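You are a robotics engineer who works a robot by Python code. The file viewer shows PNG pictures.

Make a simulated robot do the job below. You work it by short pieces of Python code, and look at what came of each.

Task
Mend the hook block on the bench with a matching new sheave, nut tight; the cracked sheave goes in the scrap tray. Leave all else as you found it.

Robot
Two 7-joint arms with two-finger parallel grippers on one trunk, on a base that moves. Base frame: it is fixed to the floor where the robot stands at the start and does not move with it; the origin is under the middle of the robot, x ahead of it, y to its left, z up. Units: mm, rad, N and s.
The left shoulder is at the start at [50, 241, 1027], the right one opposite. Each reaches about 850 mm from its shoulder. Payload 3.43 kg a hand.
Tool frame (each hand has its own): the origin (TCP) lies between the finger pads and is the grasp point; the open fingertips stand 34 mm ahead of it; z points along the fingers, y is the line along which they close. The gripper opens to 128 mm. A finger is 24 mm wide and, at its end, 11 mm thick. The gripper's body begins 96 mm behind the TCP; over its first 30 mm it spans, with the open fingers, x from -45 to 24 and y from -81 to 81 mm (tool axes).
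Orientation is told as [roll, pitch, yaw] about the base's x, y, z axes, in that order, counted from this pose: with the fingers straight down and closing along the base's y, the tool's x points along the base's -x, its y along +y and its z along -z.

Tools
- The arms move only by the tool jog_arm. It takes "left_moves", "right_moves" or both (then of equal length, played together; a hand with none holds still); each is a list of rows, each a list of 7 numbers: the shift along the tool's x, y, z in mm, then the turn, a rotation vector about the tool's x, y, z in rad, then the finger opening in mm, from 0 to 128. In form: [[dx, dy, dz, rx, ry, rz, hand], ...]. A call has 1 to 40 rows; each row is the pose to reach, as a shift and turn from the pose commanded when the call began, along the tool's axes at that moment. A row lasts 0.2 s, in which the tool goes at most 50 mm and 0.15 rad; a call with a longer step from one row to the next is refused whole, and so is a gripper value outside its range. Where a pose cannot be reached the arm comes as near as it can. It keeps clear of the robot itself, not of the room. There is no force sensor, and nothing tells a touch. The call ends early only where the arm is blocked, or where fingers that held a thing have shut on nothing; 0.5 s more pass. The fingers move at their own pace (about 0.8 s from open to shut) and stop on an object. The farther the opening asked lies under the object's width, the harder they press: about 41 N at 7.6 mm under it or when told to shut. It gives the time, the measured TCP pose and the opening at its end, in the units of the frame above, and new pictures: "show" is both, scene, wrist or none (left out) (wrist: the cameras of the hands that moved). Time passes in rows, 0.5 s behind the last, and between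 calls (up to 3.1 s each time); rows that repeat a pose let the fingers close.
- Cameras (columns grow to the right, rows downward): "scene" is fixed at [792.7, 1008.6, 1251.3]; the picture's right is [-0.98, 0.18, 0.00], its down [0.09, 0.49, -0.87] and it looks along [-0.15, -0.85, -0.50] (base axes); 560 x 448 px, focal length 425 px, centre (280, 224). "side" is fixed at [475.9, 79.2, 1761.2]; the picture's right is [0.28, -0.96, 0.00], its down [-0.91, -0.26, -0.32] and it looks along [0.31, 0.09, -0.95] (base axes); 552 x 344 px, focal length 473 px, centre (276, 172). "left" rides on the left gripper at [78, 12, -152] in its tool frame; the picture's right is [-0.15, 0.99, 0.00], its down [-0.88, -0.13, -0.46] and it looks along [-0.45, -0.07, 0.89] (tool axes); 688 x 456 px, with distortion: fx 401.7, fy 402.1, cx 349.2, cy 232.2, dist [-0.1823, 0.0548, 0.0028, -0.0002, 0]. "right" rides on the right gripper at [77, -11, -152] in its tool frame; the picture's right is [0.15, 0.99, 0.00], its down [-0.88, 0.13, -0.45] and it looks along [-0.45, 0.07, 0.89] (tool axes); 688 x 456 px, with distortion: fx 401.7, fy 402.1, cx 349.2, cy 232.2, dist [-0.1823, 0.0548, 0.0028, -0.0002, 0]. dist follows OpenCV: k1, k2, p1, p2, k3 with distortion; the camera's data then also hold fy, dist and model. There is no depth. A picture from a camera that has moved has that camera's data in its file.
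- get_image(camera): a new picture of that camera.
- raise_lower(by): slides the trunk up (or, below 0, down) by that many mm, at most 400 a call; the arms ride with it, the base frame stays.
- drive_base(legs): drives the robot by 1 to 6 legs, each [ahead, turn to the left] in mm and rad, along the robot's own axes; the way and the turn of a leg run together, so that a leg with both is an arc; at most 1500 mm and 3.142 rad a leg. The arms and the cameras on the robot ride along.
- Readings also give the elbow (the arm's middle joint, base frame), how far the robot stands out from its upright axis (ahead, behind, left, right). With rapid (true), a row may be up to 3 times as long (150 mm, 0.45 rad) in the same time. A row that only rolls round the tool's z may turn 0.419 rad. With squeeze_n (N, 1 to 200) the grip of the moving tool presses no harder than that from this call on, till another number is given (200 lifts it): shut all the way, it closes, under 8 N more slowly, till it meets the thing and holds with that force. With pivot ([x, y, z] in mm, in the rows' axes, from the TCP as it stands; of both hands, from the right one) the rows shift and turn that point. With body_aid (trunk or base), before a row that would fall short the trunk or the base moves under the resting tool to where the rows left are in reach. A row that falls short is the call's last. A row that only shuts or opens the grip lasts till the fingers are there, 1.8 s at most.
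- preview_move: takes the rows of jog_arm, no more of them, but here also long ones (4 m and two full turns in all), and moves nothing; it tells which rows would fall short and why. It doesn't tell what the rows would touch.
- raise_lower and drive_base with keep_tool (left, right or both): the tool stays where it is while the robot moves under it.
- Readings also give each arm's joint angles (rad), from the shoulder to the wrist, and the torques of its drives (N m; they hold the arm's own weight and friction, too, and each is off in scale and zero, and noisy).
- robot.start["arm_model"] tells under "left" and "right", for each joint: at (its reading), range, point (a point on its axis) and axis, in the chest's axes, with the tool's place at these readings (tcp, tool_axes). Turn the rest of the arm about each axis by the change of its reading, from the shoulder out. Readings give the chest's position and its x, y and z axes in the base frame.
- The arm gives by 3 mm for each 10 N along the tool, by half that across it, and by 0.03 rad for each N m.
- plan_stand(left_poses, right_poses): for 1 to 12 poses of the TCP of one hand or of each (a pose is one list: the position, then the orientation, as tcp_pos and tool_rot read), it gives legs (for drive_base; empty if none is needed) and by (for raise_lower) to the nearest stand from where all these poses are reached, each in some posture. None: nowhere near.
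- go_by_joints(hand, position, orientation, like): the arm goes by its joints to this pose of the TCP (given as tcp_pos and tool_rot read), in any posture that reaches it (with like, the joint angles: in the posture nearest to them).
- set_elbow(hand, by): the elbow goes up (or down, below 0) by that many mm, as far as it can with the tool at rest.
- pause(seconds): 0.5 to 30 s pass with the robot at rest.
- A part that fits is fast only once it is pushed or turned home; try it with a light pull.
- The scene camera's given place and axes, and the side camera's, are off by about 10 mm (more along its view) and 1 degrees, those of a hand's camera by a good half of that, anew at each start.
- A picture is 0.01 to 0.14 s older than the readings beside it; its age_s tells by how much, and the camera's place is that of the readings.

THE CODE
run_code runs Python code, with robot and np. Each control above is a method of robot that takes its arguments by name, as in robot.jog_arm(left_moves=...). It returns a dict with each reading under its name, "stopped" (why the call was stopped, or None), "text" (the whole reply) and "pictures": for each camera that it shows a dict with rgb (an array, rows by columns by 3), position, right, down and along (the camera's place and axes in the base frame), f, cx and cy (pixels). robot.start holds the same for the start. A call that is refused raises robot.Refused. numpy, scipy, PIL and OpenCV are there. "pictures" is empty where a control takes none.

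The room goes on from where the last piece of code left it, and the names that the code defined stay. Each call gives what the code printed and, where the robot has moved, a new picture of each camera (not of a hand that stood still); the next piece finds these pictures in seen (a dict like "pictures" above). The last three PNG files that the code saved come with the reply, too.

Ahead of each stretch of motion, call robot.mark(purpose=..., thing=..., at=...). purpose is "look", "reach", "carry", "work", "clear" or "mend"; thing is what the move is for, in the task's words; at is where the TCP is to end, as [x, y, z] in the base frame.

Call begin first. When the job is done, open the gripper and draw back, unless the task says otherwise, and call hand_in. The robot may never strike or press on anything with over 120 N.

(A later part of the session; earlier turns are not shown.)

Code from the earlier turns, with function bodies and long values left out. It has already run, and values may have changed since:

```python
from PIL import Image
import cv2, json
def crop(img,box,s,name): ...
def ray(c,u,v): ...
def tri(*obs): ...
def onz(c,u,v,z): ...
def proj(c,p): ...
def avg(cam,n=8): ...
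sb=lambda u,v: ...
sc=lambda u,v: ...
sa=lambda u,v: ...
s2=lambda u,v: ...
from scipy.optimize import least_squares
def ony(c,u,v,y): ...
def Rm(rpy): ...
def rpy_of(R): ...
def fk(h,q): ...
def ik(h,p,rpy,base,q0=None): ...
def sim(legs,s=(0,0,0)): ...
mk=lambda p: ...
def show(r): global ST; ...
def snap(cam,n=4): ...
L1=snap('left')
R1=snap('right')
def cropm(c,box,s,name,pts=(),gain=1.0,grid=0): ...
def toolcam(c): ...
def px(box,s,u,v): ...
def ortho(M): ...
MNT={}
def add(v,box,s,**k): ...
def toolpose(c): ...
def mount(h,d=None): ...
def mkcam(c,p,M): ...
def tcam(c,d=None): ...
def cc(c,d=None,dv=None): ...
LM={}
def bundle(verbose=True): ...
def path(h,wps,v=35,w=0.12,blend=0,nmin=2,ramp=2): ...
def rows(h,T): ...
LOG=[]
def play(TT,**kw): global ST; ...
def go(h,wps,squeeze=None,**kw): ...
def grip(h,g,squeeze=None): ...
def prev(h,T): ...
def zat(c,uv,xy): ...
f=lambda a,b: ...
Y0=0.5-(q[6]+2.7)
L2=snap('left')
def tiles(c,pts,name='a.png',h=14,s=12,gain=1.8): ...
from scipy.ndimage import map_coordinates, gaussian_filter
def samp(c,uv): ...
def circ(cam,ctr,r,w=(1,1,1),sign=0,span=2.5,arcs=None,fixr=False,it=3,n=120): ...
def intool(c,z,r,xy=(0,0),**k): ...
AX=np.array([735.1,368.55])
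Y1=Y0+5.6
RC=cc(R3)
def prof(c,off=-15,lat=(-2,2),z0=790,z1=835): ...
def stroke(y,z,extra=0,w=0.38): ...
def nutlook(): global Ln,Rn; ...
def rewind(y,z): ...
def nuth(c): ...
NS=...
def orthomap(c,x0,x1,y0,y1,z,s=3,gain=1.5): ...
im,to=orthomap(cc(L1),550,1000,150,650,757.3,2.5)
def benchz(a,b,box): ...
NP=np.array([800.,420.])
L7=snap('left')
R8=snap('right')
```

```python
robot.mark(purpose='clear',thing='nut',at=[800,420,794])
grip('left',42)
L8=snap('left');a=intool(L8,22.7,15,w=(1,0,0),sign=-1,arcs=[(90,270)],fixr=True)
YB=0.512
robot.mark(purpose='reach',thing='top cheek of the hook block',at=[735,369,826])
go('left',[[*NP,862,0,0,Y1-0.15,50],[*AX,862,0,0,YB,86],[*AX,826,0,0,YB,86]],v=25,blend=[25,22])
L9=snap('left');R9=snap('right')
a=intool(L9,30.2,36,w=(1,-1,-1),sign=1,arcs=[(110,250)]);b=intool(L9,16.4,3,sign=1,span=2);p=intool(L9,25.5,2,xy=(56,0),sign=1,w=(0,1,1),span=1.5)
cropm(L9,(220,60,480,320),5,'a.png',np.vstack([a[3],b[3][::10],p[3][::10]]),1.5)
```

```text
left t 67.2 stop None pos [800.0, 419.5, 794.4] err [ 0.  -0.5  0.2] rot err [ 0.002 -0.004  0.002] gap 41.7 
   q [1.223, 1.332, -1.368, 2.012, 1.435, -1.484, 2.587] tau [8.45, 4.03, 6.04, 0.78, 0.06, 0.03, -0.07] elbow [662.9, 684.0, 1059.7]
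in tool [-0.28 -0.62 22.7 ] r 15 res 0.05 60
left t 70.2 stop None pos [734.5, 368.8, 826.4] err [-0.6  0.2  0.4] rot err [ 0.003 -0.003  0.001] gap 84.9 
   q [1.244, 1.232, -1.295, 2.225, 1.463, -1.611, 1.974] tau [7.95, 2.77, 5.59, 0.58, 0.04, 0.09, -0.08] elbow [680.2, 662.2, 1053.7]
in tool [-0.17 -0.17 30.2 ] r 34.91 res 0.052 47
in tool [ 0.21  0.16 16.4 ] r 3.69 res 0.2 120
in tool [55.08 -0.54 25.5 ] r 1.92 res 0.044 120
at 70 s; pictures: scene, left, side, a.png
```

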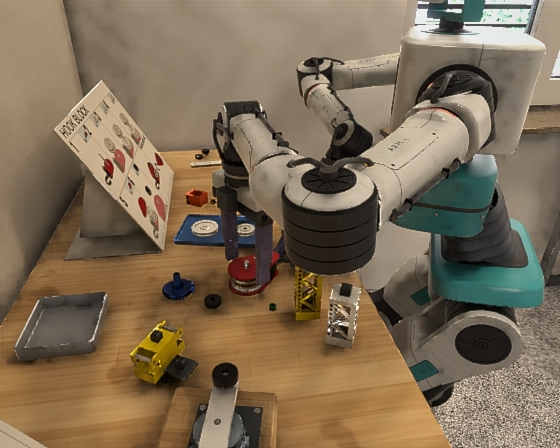

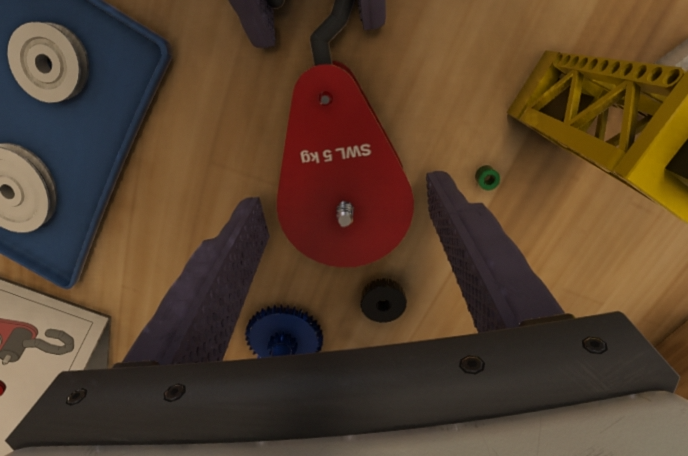

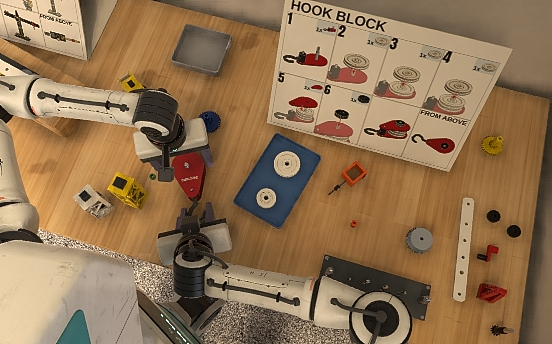

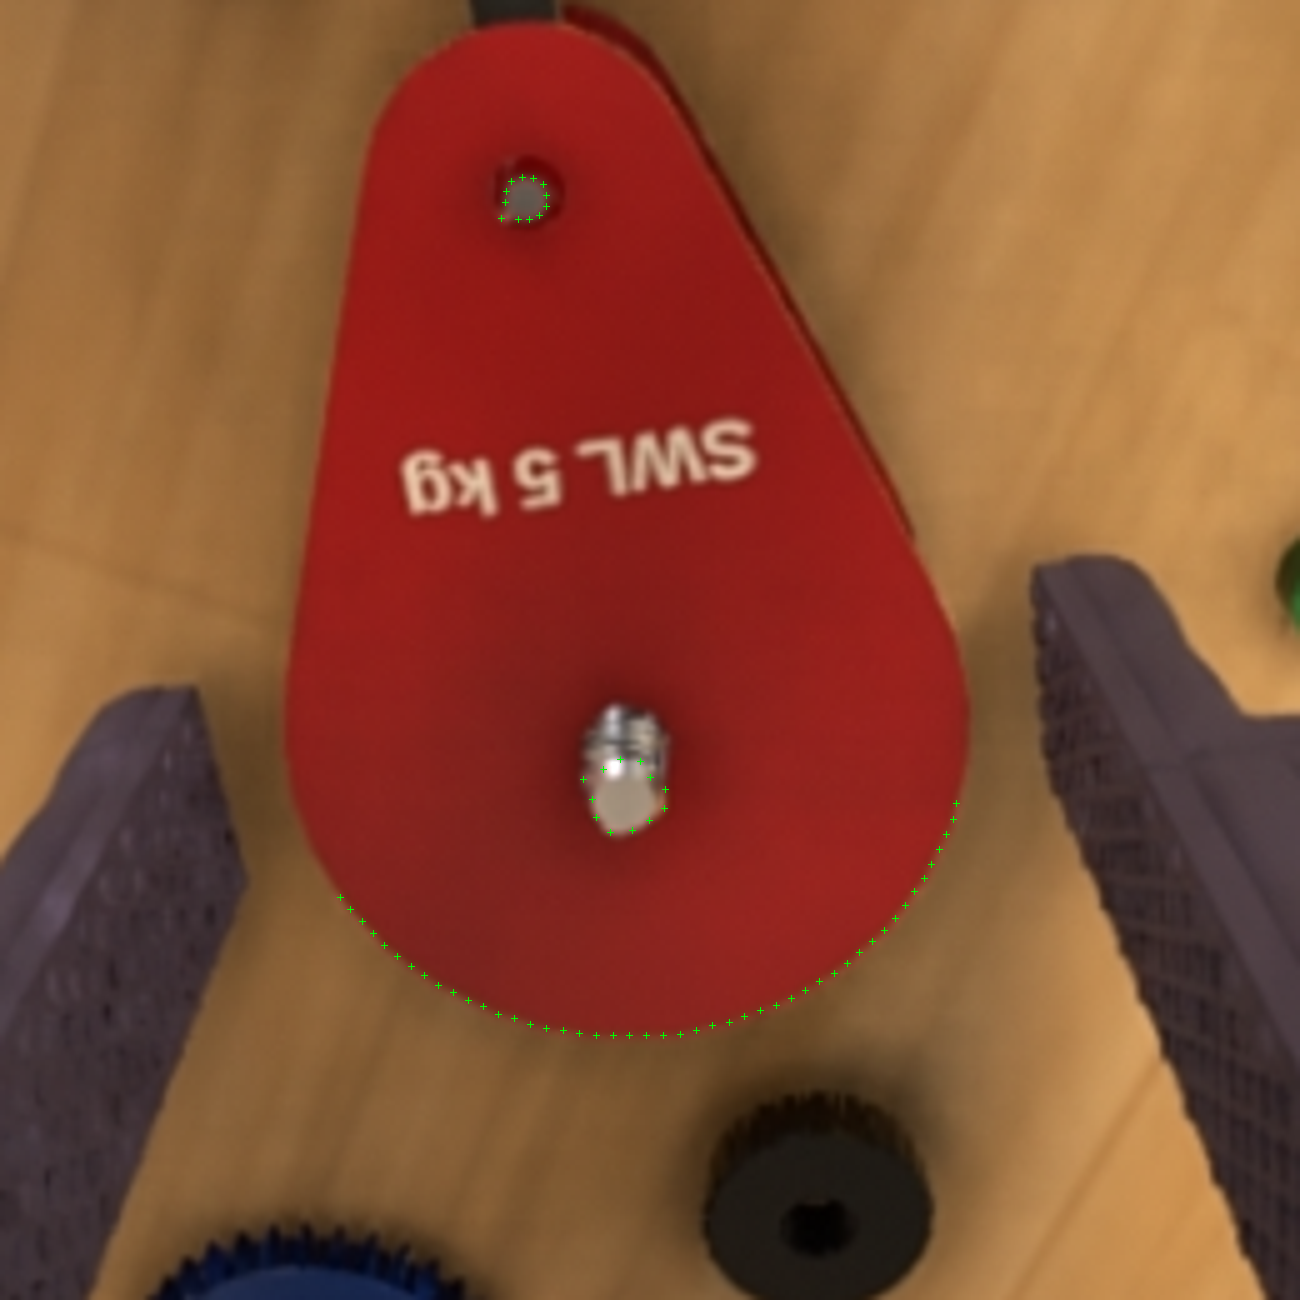

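```python
play({'left':np.array([[*AX,825.2,0,0,YB,78],[*AX,825.2,0,0,YB,0]])},squeeze_n=30)
L10=snap('left');a=intool(L10,29.8,35,w=(1,-1,-1),sign=1,arcs=[(110,250)]);e=intool(L10,29.8,15,xy=(55,0),w=(1,-1,-1),sign=1,arcs=[(-65,65)])
robot.mark(purpose='carry',thing='top cheek of the hook block',at=[785,510,791])
go('left',[[*AX,850,0,0,YB,0]],v=6)
L11=snap('left');R10=snap('right');a=intool(L11,29.8,35,w=(1,-1,-1),sign=1,arcs=[(110,250)]);e=intool(L11,29.8,15,xy=(55,0),w=(1,-1,-1),sign=1,arcs=[(-65,65)])
Image.fromarray(np.hstack([cropm(c,(250,50,440,290),3.5,None,gain=1.5) for c in(L10,L11)])).save('a.png')
cropm(R10,(260,230,430,400),7,'b.png',gain=1.5)
```

```text
left t 72.1 stop None pos [734.8, 367.9, 825.4] err [-0.3 -0.7  0.2] rot err [ 0.001 -0.004  0.001] gap 69.1 
   q [1.29, 1.237, -1.347, 2.229, 1.468, -1.593, 1.976] tau [8.51, 3.07, 5.47, 0.59, 0.1, 0.01, -0.05] elbow [683.5, 664.8, 1057.8]
in tool [-0.74 -0.29 29.8 ] r 35.04 res 0.052 47
in tool [53.34 -0.15 29.8 ] r 16.31 res 0.169 44
left t 73.6 stop None pos [733.3, 369.3, 849.5] err [-1.8  0.8 -0.5] rot err [ 0.001 -0.004  0.001] gap 69.1 
   q [1.332, 1.239, -1.307, 2.232, 1.529, -1.649, 1.979] tau [8.94, 1.95, 6.11, 0.4, 0.08, -0.04, -0.05] elbow [683.8, 663.2, 1061.6]
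in tool [-0.93 -0.34 29.8 ] r 34.89 res 0.097 47
in tool [54.89 -0.96 29.8 ] r 14.68 res 0.05 44
at 74 s; pictures: scene, left, side, a.png, b.png
```

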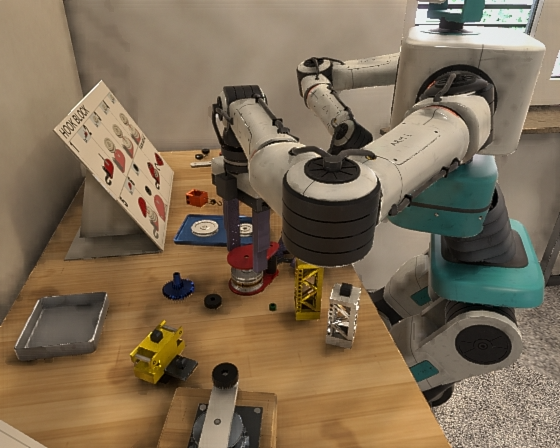

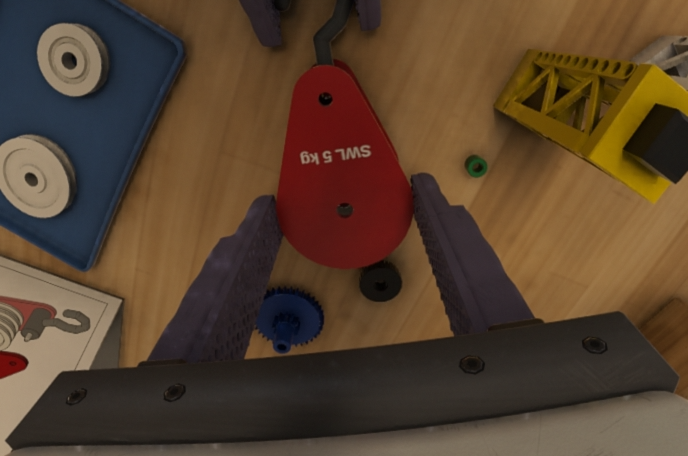

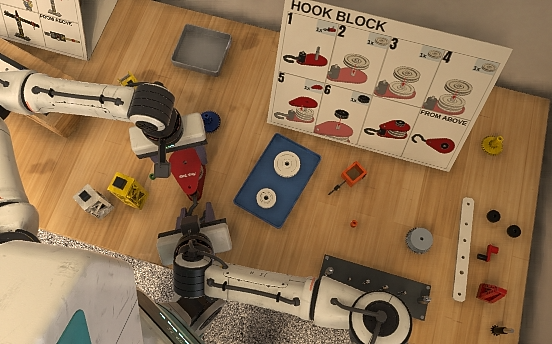

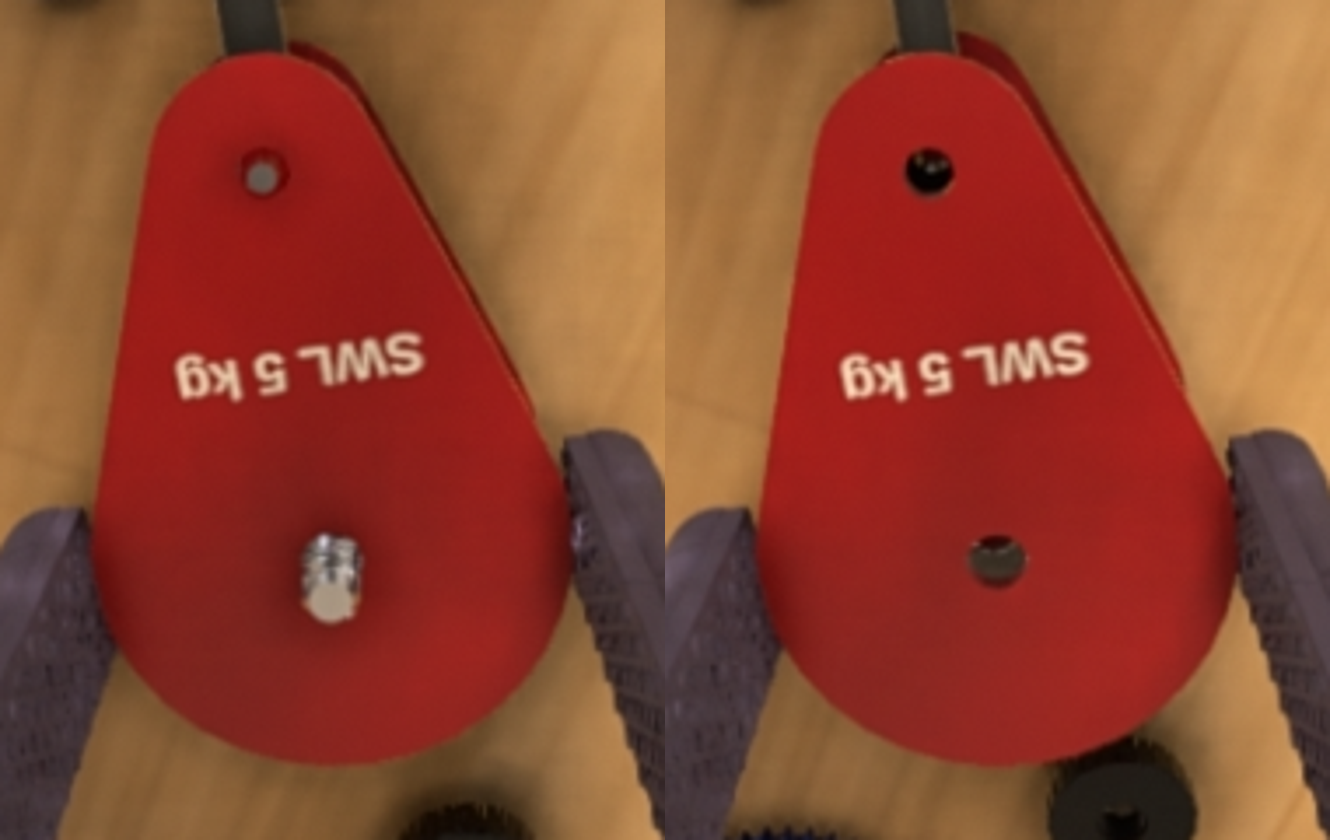

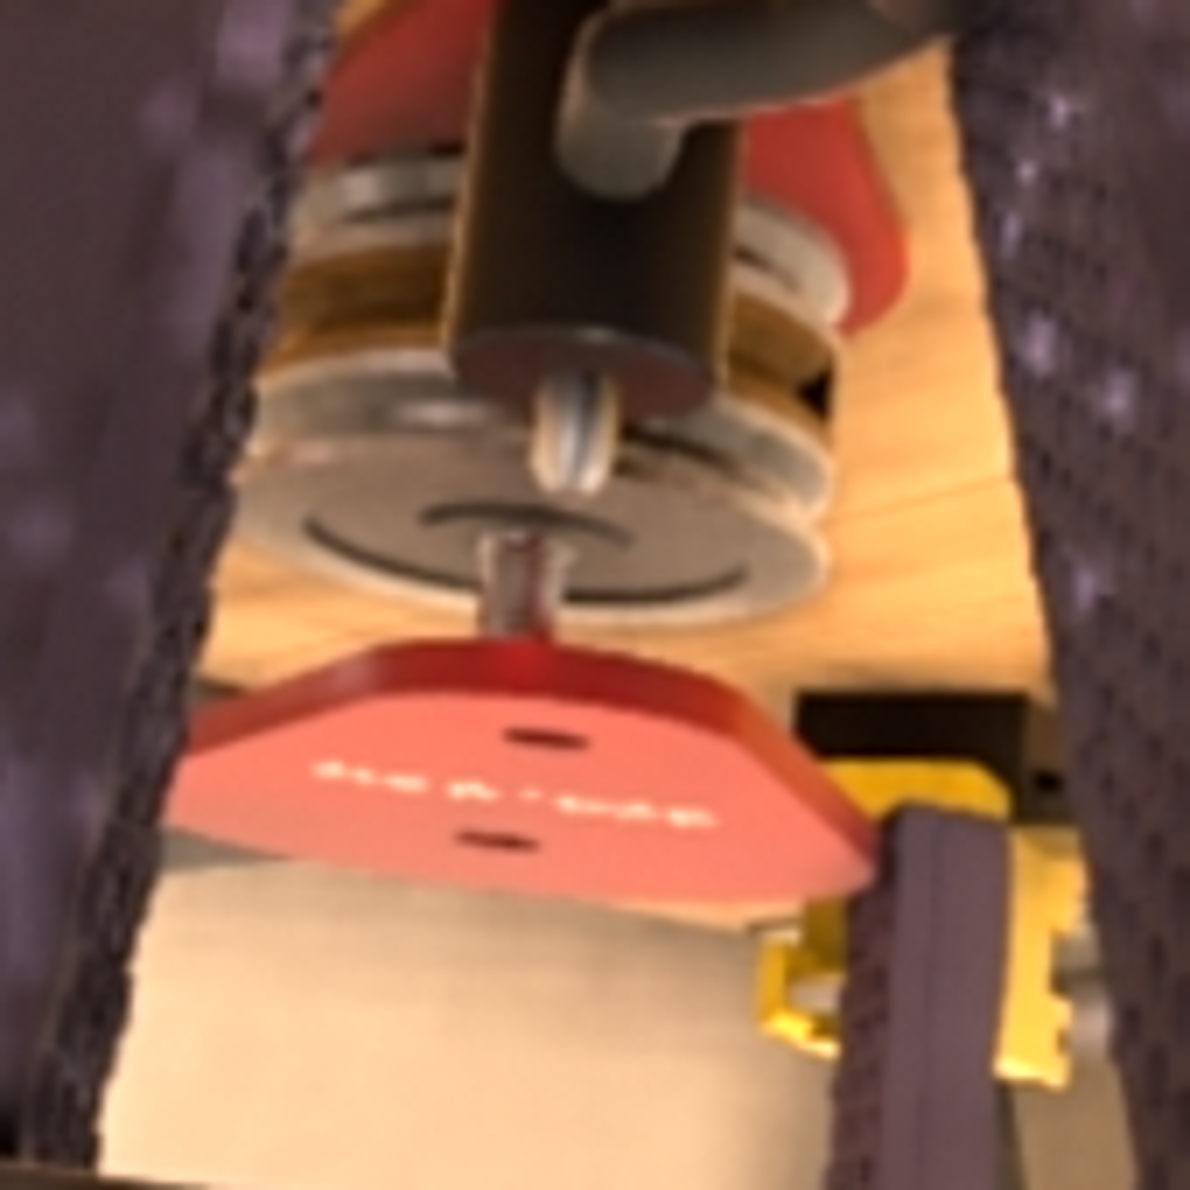

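```python
CP=np.array([785.,510.])
T=path('left',[[*(AX+[8,10]),857,0,0,YB,0],[*CP,850,0,0,YB,0],[*CP,791.4,0,0,YB,0]],v=24,blend=[8,40],ramp=4);prev('left',T)
play({'left':T})
L12=snap('left');a=intool(L12,29.8,35,w=(1,-1,-1),sign=1,arcs=[(110,250)]);e=intool(L12,29.8,15,xy=(55,0),w=(1,-1,-1),sign=1,arcs=[(-65,65)])
```

```text
every row is in reach
left t 76.2 stop None pos [783.4, 512.0, 794.1] err [-1.6  2.   2.7] rot err [ 0.001 -0.004  0.001] gap 69.1 
   q [1.157, 1.627, -1.367, 2.073, 1.485, -1.377, 1.454] tau [4.4, 3.0, 5.13, 0.39, 0.07, 0.36, 0.03] elbow [594.2, 737.7, 1091.7]
in tool [-0.79 -0.32 29.8 ] r 34.99 res 0.053 47
in tool [54.79 -0.74 29.8 ] r 14.94 res 0.047 44
at 76 s; pictures: scene, left, side
```

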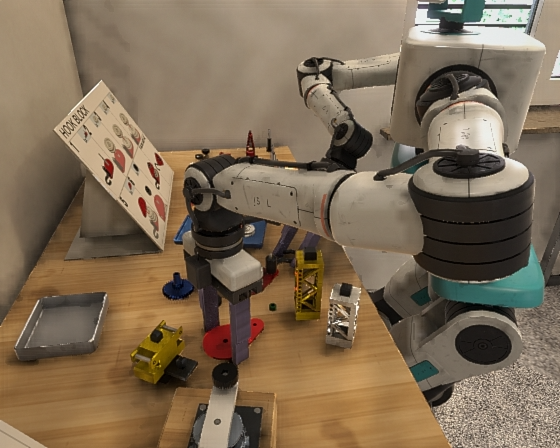

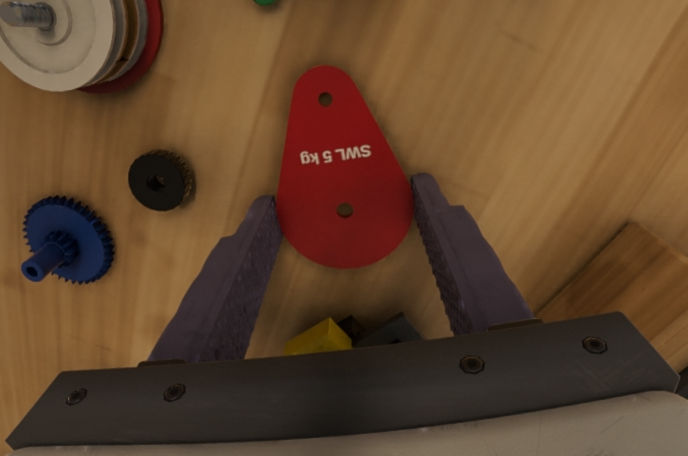

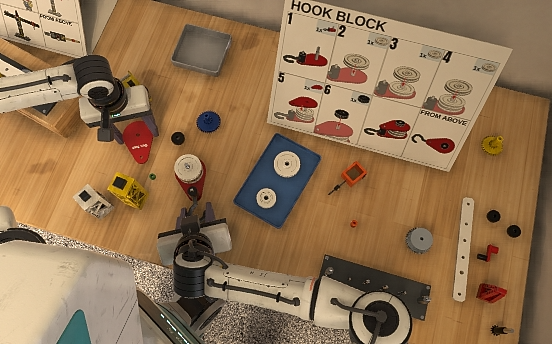

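```python
def campose(h):
    c=robot.get_image(camera=h)['pictures'][h];t,M=MNT[h];R=ortho(np.c_[c['right'],c['down'],c['along']]@M.T);return (c['position']-R@t).round(1),rpy_of(R).round(3)
print(campose('left'),toolpose(L12)[0],ST['chest position'],ST['chest axes'])
def fkw(r,h): 
    Rc=np.array(r['chest axes']).T;return (Rc@fk(h,np.array(r[h+'_joint angles']))[0]+r['chest position'])
for c,r in LOG[-7:]: print(c['left'][:3],r['left_tcp_pos'],fkw(r,'left').round(1),r['chest position'],r['left_joint torques'],r['right_tcp_pos'])
L13=snap('left')
def locate(c,marks):
    """true tool offset from known circular marks"""
    c['dv']=np.zeros(6);k=cc(c);uv=[]
    for p,r,kw in marks:
        a=circ(k,p,r,**kw);uv.append(proj(k,a[0]));print('  ',(a[0]-p).round(2),round(a[1],2),round(a[2],2))
    X=np.array([m[0] for m in marks]);uv=np.array(uv)
    s=least_squares(lambda d:np.r_[((proj(cc(c,None,d),X)-uv)/.25).ravel(),d[:3]/3,d[3:]/.002],np.zeros(6));c['dv']=s.x
    return (c['tp'][0]+s.x[:3]).round(2)
for c in(L8,):
    a=circ(cc(c),[*NP,771.9],15,sign=-1,arcs=[(-10,170)],fixr=True);print(a[:3]);NUTP=a[0]
print(locate(L7,[(LM['gear'],3.1,dict(sign=-1,span=2)),(LM['green'],3.1,dict(sign=-1,span=2,w=(0,1,0))),(NUTP,15,dict(sign=-1,arcs=[(10,150)],fixr=True))]))
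print(locate(L13,[(LM['gear'],3.1,dict(sign=-1,span=2.5)),(NUTP,15,dict(sign=-1,span=3.5,arcs=[(-110,60)],fixr=True))]))
cropm(L13,(0,0,480,320),2.8,'a.png',gain=1.5)
cropm(snap('scene'),(180,290,290,380),10,'b.png')
```

```text
(array([784.8, 513.2, 793.5]), array([ 0.   , -0.005,  0.511])) [784.05424585 512.58238641 793.78302764] [289.5, 274.3, 1086.7] [[0.8843, -0.4669, 0.0001], [0.4669, 0.8843, 0.0], [-0.0001, 0.0001, 1.0]]
[735.1   368.55  841.806] [735.4, 368.4, 841.8] [735.  367.5 842. ] [289.0, 273.8, 1085.8] [7.96, 3.31, 5.69, 0.39, -0.03, 0.15, -0.03] [636.3, 313.1, 795.5]
[800.  420.  794.2] [800.1, 419.4, 794.5] [797.8 419.1 793.9] [287.7, 274.5, 1087.2] [7.95, 4.29, 6.32, 1.28, -0.02, 0.13, -0.08] [636.3, 313.1, 795.5]
[800.  420.  794.2] [800.0, 419.5, 794.4] [798.4 419.7 794.6] [287.7, 274.5, 1087.2] [8.45, 4.03, 6.04, 0.78, 0.06, 0.03, -0.07] [636.3, 313.1, 795.5]
[735.1  368.55 826.  ] [734.5, 368.8, 826.4] [733.9 367.4 826.9] [287.7, 274.5, 1087.2] [7.95, 2.77, 5.59, 0.58, 0.04, 0.09, -0.08] [636.3, 313.1, 795.5]
[735.1  368.55 825.2 ] [734.8, 367.9, 825.4] [735.4 366.8 826.3] [289.6, 274.2, 1086.6] [8.51, 3.07, 5.47, 0.59, 0.1, 0.01, -0.05] [636.3, 313.1, 795.5]
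[735.1  368.55 850.  ] [733.3, 369.3, 849.5] [735.5 367.8 849.7] [289.6, 274.2, 1086.6] [8.94, 1.95, 6.11, 0.4, 0.08, -0.04, -0.05] [636.3, 313.1, 795.5]
[785.  510.  791.4] [783.4, 512.0, 794.1] [784.2 511.6 794. ] [289.5, 274.3, 1086.7] [4.4, 3.0, 5.13, 0.39, 0.07, 0.36, 0.03] [636.3, 313.1, 795.6]
(array([800.28246777, 419.53539006, 771.9       ]), 15, 0.0539321352076394)
   [-0.02 -0.1   0.  ] 3.23 0.05
   [ 0.44 -0.75  0.  ] 3.1 0.05
   [-0.    0.09  0.  ] 15 0.05
[799.79 419.87 793.87]
   [0.52 0.32 0.  ] 3.0 0.05
   [0.42 0.64 0.  ] 15 0.05
[783.83 511.79 793.29]
at 76 s; pictures: a.png, b.png
```

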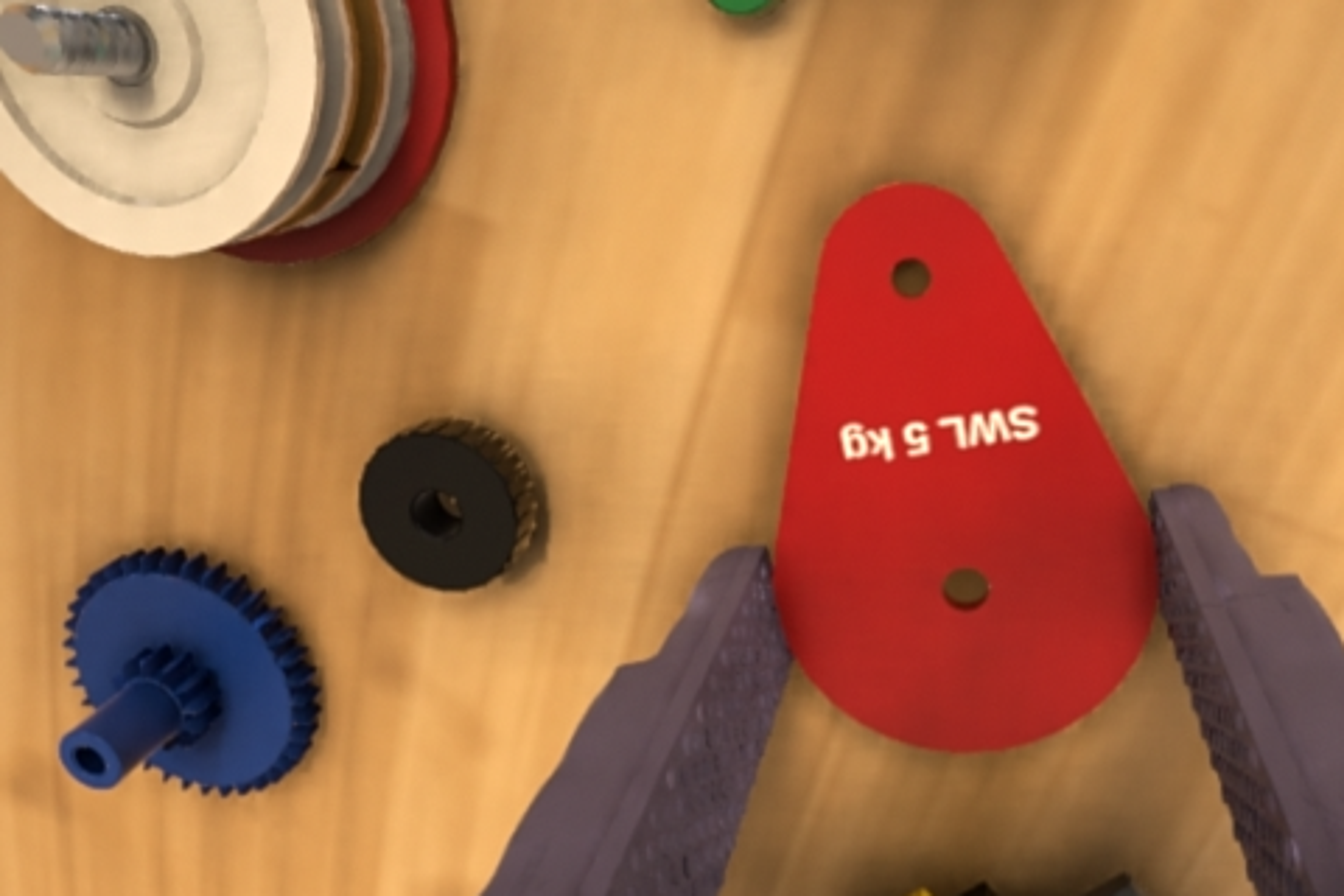

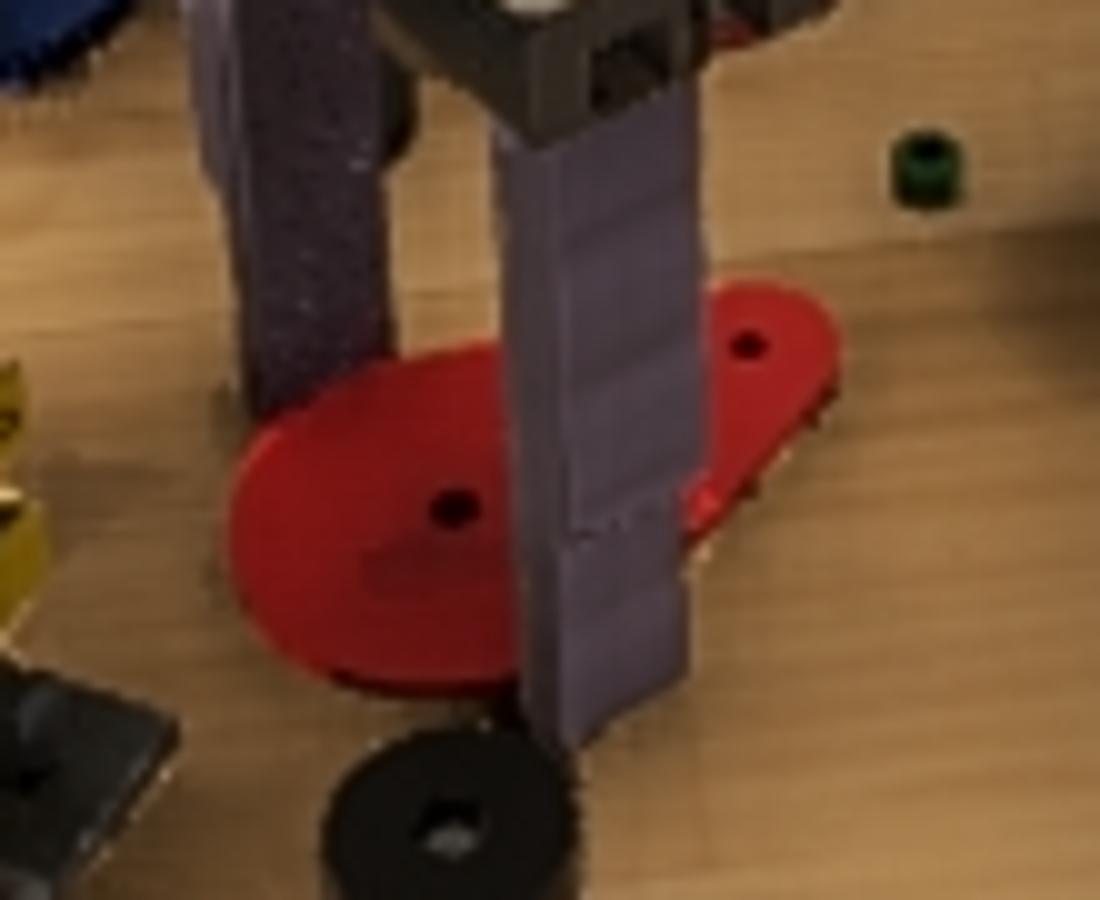

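```python
go('left',[[*CP,789.9,0,0,YB,0]],nmin=2)
L14=snap('left')
MK=[(LM['gear'],3.1,dict(sign=-1,span=2.5)),(NUTP,15,dict(sign=-1,span=3.5,arcs=[(-110,60)],fixr=True))]
print(locate(L14,MK))
def relmove(a,b,z,mask):
    """tool shift between two left pictures, from the optical flow of the bench"""
    g=[cv2.cvtColor(c['rgb'].astype(np.float32),cv2.COLOR_RGB2GRAY) for c in(a,b)];g=[gaussian_filter(i,.8)-gaussian_filter(i,6) for i in g]
    k=tcam(a);UV=np.array([(x,y) for x0,y0,x1,y1 in mask for x in range(x0,x1,2) for y in range(y0,y1,2)],float)
    K=np.array([[k['f'],0,k['cx']],[0,k['fy'],k['cy']],[0,0,1]]);n=cv2.undistortPointsIter(UV[:,None],K,np.array(k['dist']),None,None,(3,100,1e-9))[:,0]
    D=np.c_[n,np.ones(len(n))]@np.array([k['right'],k['down'],k['along']]);X=k['position']+D*((z-k['position'][2])/D[:,2])[:,None]
    I0=map_coordinates(g[0],UV.T[::-1],order=1)
    return least_squares(lambda d:map_coordinates(g[1],proj(k,X-d+1).T[::-1],order=1)-I0,np.ones(3),diff_step=.02,loss='soft_l1').x-1
print(relmove(L13,L14,33,[(20,100,260,280),(440,10,680,280)]))
a=intool(L14,29.8,35,w=(1,-1,-1),sign=1,arcs=[(110,250)])
```

```text
left t 76.7 stop None pos [783.6, 511.8, 794.0] err [-1.4  1.8  4.1] rot err [ 0.002 -0.004 -0.003] gap 69.1 
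   q [1.155, 1.623, -1.365, 2.068, 1.487, -1.377, 1.452] tau [4.56, 2.67, 4.95, 0.23, 0.01, 0.35, 0.0] elbow [593.1, 736.3, 1092.8]
   [0.26 0.31 0.  ] 3.0 0.1
   [0.32 0.7  0.  ] 15 0.05
[784.16 511.59 793.35]
[ 0.05172352 -0.13345351 -0.13597803]
in tool [-0.83 -0.33 29.8 ] r 34.97 res 0.05 47
at 77 s; pictures: scene, side
```

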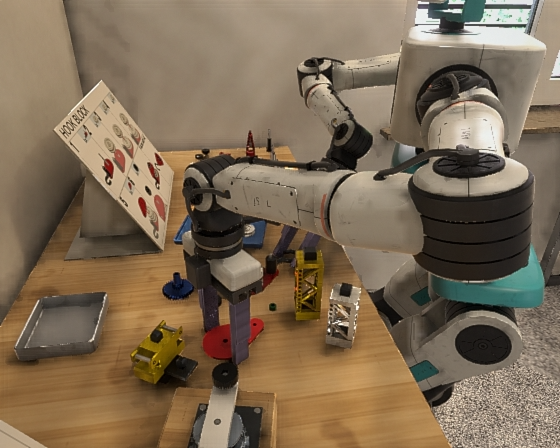

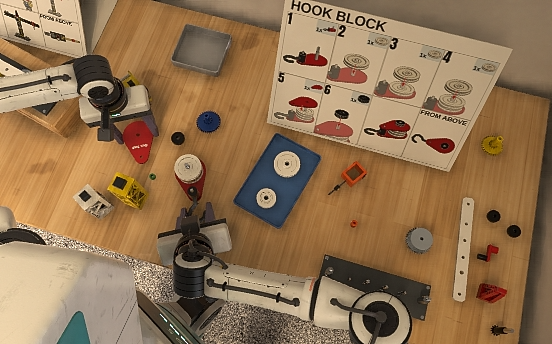

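```python
print(ST['text'])
for d in([0,0,0],[0,0,3],[0,0,10],[0,0,30],[-10,-10,0]):
    print(d,robot.preview_move(left_moves=[[*d,0,0,0,0]])['text'])
cropm(snap('scene'),(300,60,560,330),5,'a.png')
```

```text
time_s: 76.7
left_tcp_pos: [783.6, 511.8, 794.0]
left_tool_rot: [0.0, -0.005, 0.509]
left_finger_gap: 69.1
left_joint angles: [1.155, 1.623, -1.365, 2.068, 1.487, -1.377, 1.452]
left_joint torques: [4.56, 2.67, 4.95, 0.23, 0.01, 0.35, 0.0]
left_elbow: [593.1, 736.3, 1092.8]
right_tcp_pos: [636.2, 313.1, 795.5]
right_tool_rot: [0.004, -0.652, 0.51]
right_finger_gap: 42.2
right_joint angles: [1.436, -0.12, -1.836, 1.969, 0.71, -1.164, 1.319]
right_joint torques: [8.65, -1.2, 7.59, 1.62, -0.68, 0.18, 0.01]
right_elbow: [512.5, -51.5, 1041.4]
left joints allow a turn about the tool's z of: [4.363, -1.396]
trunk travel left (down, up): [-258.0, 143.0]
robot x, y, heading: [290.5, 275.1, -0.483]
stands out: [416.0, 280.0, 611.0, 298.0]
chest position: [288.0, 274.4, 1087.9]
chest axes: [[0.8844, -0.4668, 0.0008], [0.4668, 0.8844, 0.0004], [-0.0009, 0.0, 1.0]]
[0, 0, 0] every row is in reach
[0, 0, 3] every row is in reach
[0, 0, 10] every row is in reach
[0, 0, 30] every row is in reach
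[-10, -10, 0] every row is in reach
at 77 s; pictures: scene, side, a.png
```

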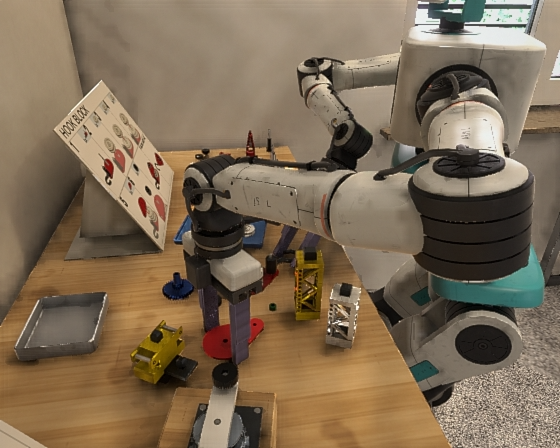

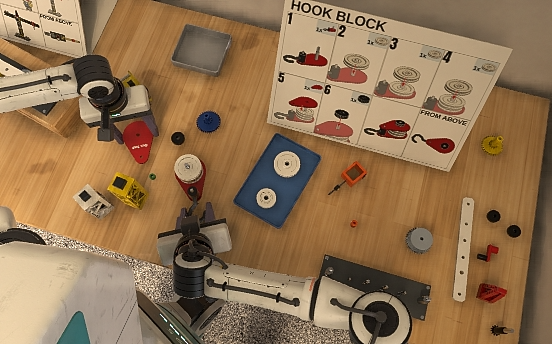

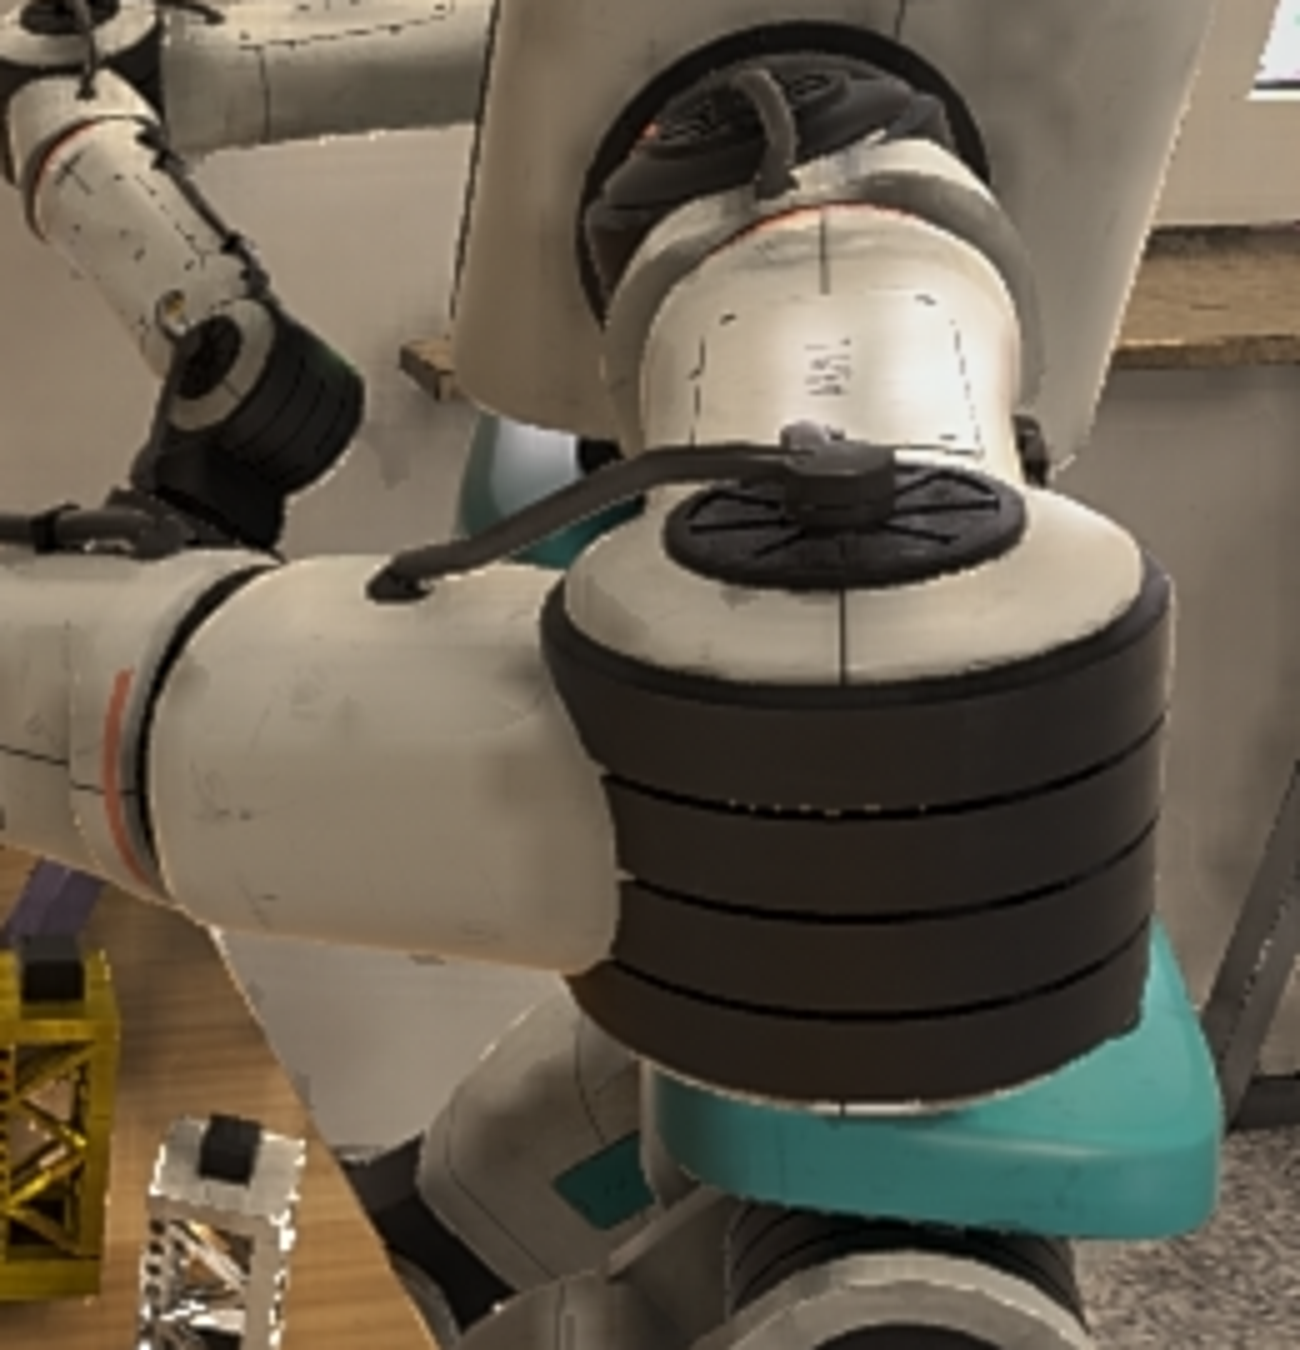

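```python
robot.mark(purpose='clear',thing='top cheek of the hook block',at=[785,510,793])
play({'left':np.array([[*CP,791.4,0,0,YB,0],[*CP,791.4,0,0,YB,84]])})
L15=snap('left');print(relmove(L14,L15,33,[(20,100,190,200),(480,10,680,200)]))
a=intool(L15,29.8,35,w=(1,-1,-1),sign=1,arcs=[(85,275)]);e=intool(L15,29.8,15,xy=(55,0),w=(1,-1,-1),sign=1,arcs=[(-65,65)])
def holes(c,z=29.8):
    return [intool(c,z,r,xy=xy,w=(1,-1,-1),sign=-1,span=2)[0] for r,xy in((4.2,(-.5,0)),(3.2,(55,-.7)))]
holes(L14);holes(L15)
```

```text
left t 77.4 stop None pos [785.8, 508.7, 794.0] err [ 0.8 -1.3  2.6] rot err [ 0.001 -0.003 -0.004] gap 84.0 
   q [1.157, 1.616, -1.363, 2.065, 1.487, -1.381, 1.452] tau [3.38, 4.6, 3.98, 0.04, -0.12, -0.21, -0.03] elbow [598.2, 736.3, 1087.3]
[ 0.03047064 -2.85744923 -0.2489467 ]
in tool [-0.03  1.72 29.8 ] r 34.44 res 0.05 64
in tool [55.22  1.46 29.8 ] r 14.73 res 0.047 44
in tool [-0.53 -0.22 29.8 ] r 3.62 res 0.142 120
in tool [54.54 -0.58 29.8 ] r 2.97 res 0.092 120
in tool [ 0.56  1.84 29.8 ] r 3.66 res 0.115 120
in tool [55.16  1.51 29.8 ] r 3.07 res 0.093 120
at 77 s; pictures: scene, left, side
```

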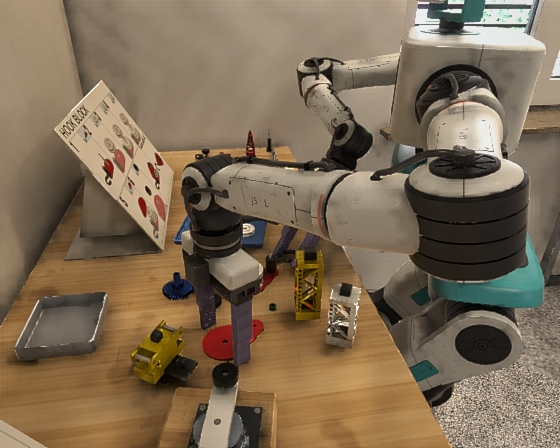

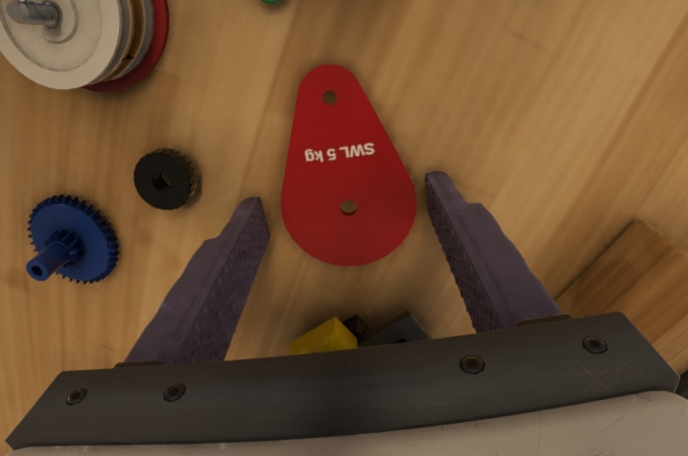

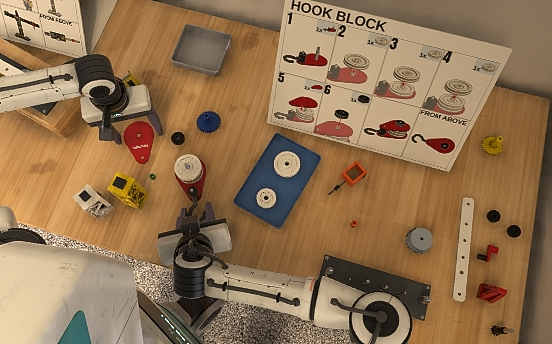

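```python
Rt=Rm([0,0,YB]);p0=np.array([734.6,368.6,849.7])
pts=[p0+Rt@[12,y,z] for y in(34.5,45.5) for z in(33.3,36.2)]+[p0+Rt@[-.8+35*np.cos(t),35*np.sin(t),z] for t in np.radians([70,90,110,130,150,180]) for z in(29.8,33.8)]+[p0+Rt@[69.8,-.7,z] for z in(29.8,33.8)]
pts+=[np.r_[LM['axle'][:2],z]+Rt@[30*np.cos(t),30*np.sin(t),0] for t in np.radians([-60,-40,40,60,80]) for z in(761.4,771.4,781.4,791.4)]
cropm(R10,(280,240,420,370),10,'a.png',proj(RC,pts),gain=1.6)
cropm(L15,(0,0,190,110),7,'b.png',gain=1.4)
```

```text
at 77 s; pictures: a.png, b.png
```

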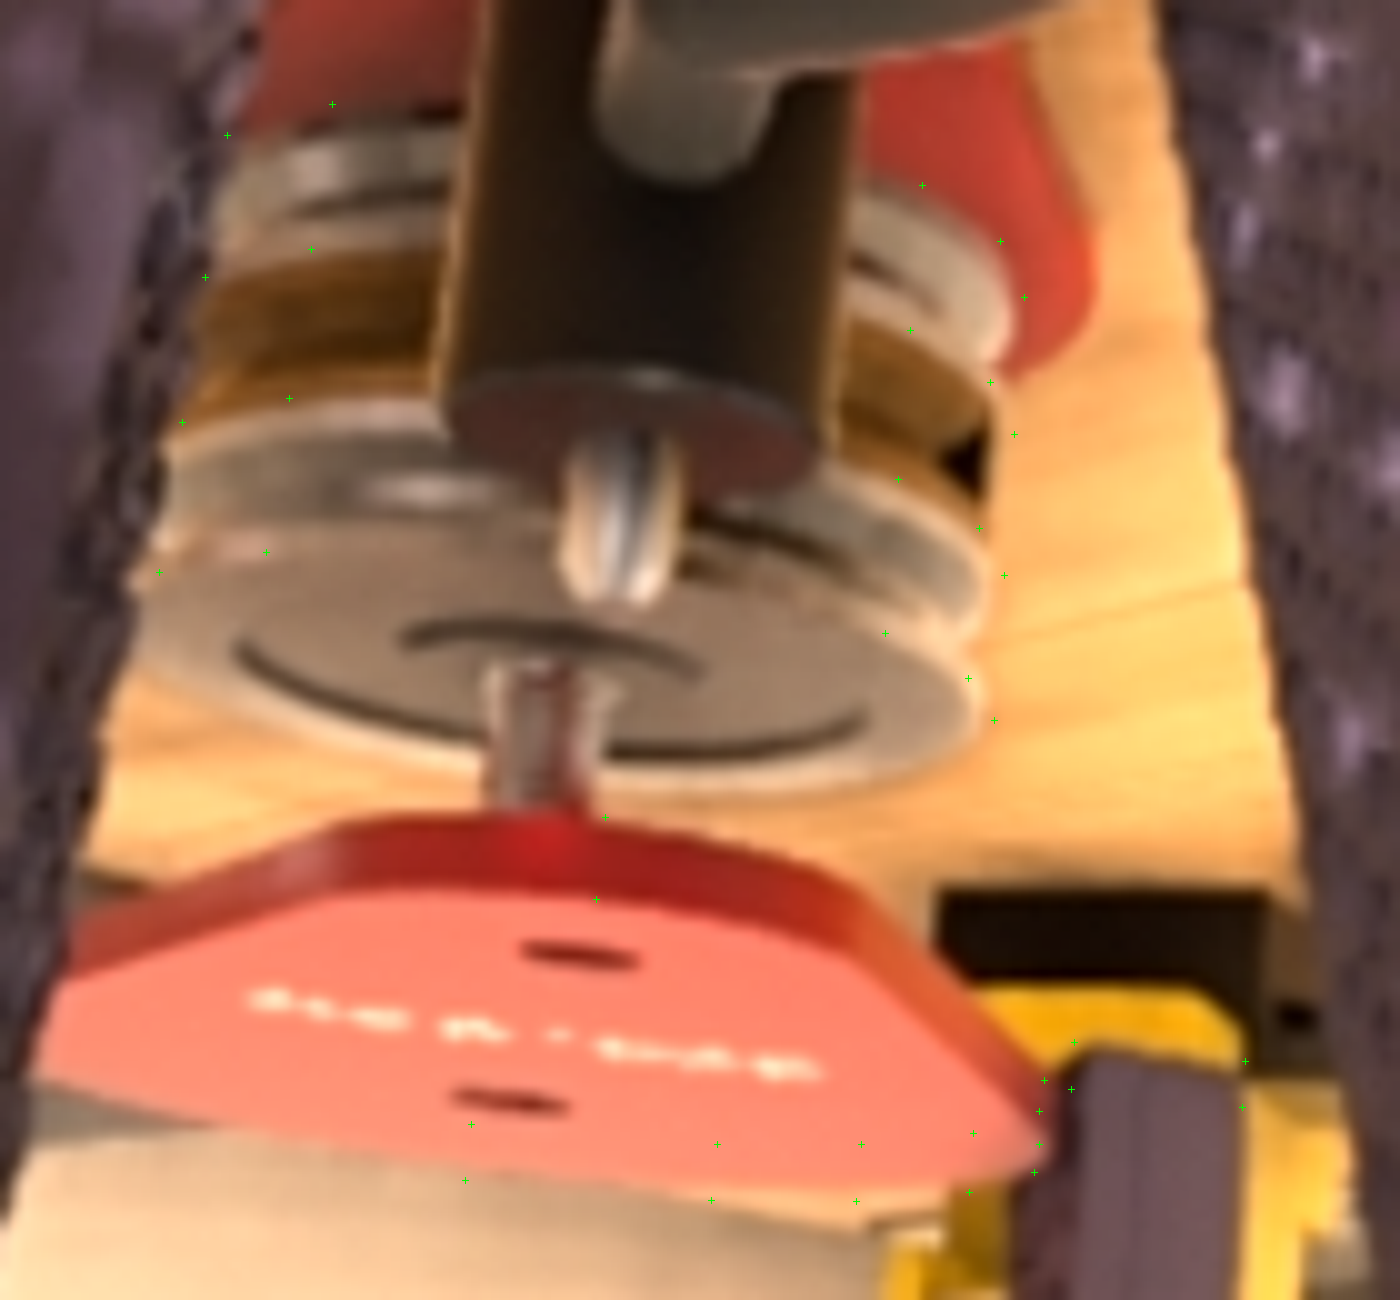

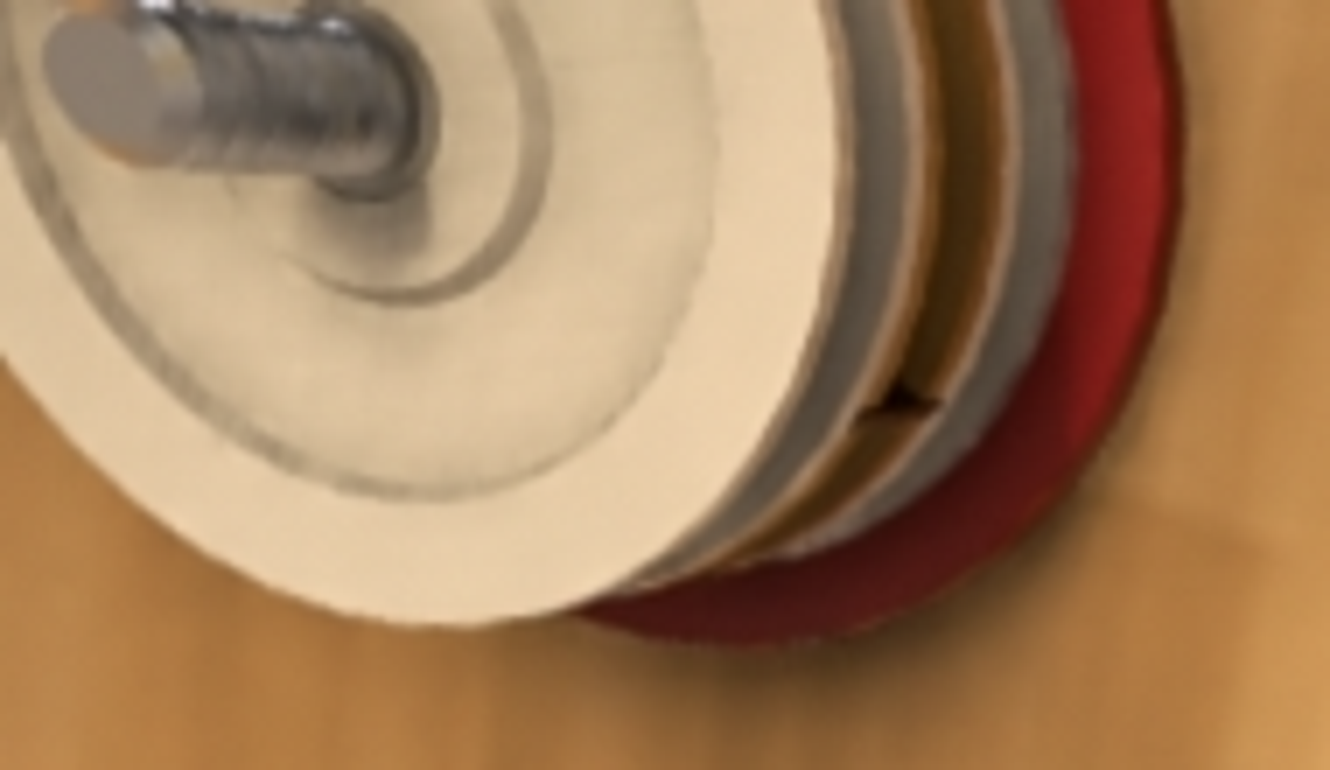

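```python
robot.mark(purpose='reach',thing='top sheave',at=[735,369,819])
go('left',[[*CP,862,0,0,YB,84],[*AX,862,0,0,YB,75],[*AX,819.1,0,0,YB,75]],v=27,blend=[40,22],ramp=3)
L16=snap('left');R11=snap('right')
def sheave(c,z=27.5,xy=(0,0),r=30,**k): return intool(c,z,r,xy=xy,**{**dict(sign=1,arcs=[(75,285)]),**k})
a=sheave(L16)
cropm(L16,(230,70,460,300),5,'a.png',a[3],1.3)
cropm(R11,(260,210,430,380),7,'b.png',gain=1.5)
```

```text
left t 80.3 stop None pos [734.4, 368.3, 817.9] err [-0.7 -0.2 -1.2] rot err [ 0.001  0.002 -0.001] gap 77.1 
   q [1.258, 1.236, -1.344, 2.224, 1.449, -1.58, 1.974] tau [8.07, 2.67, 5.64, 1.06, -0.02, 0.11, -0.01] elbow [681.1, 663.8, 1052.6]
in tool [-2.   -0.99 27.5 ] r 29.28 res 0.05 70
at 80 s; pictures: scene, left, side, a.png, b.png
```

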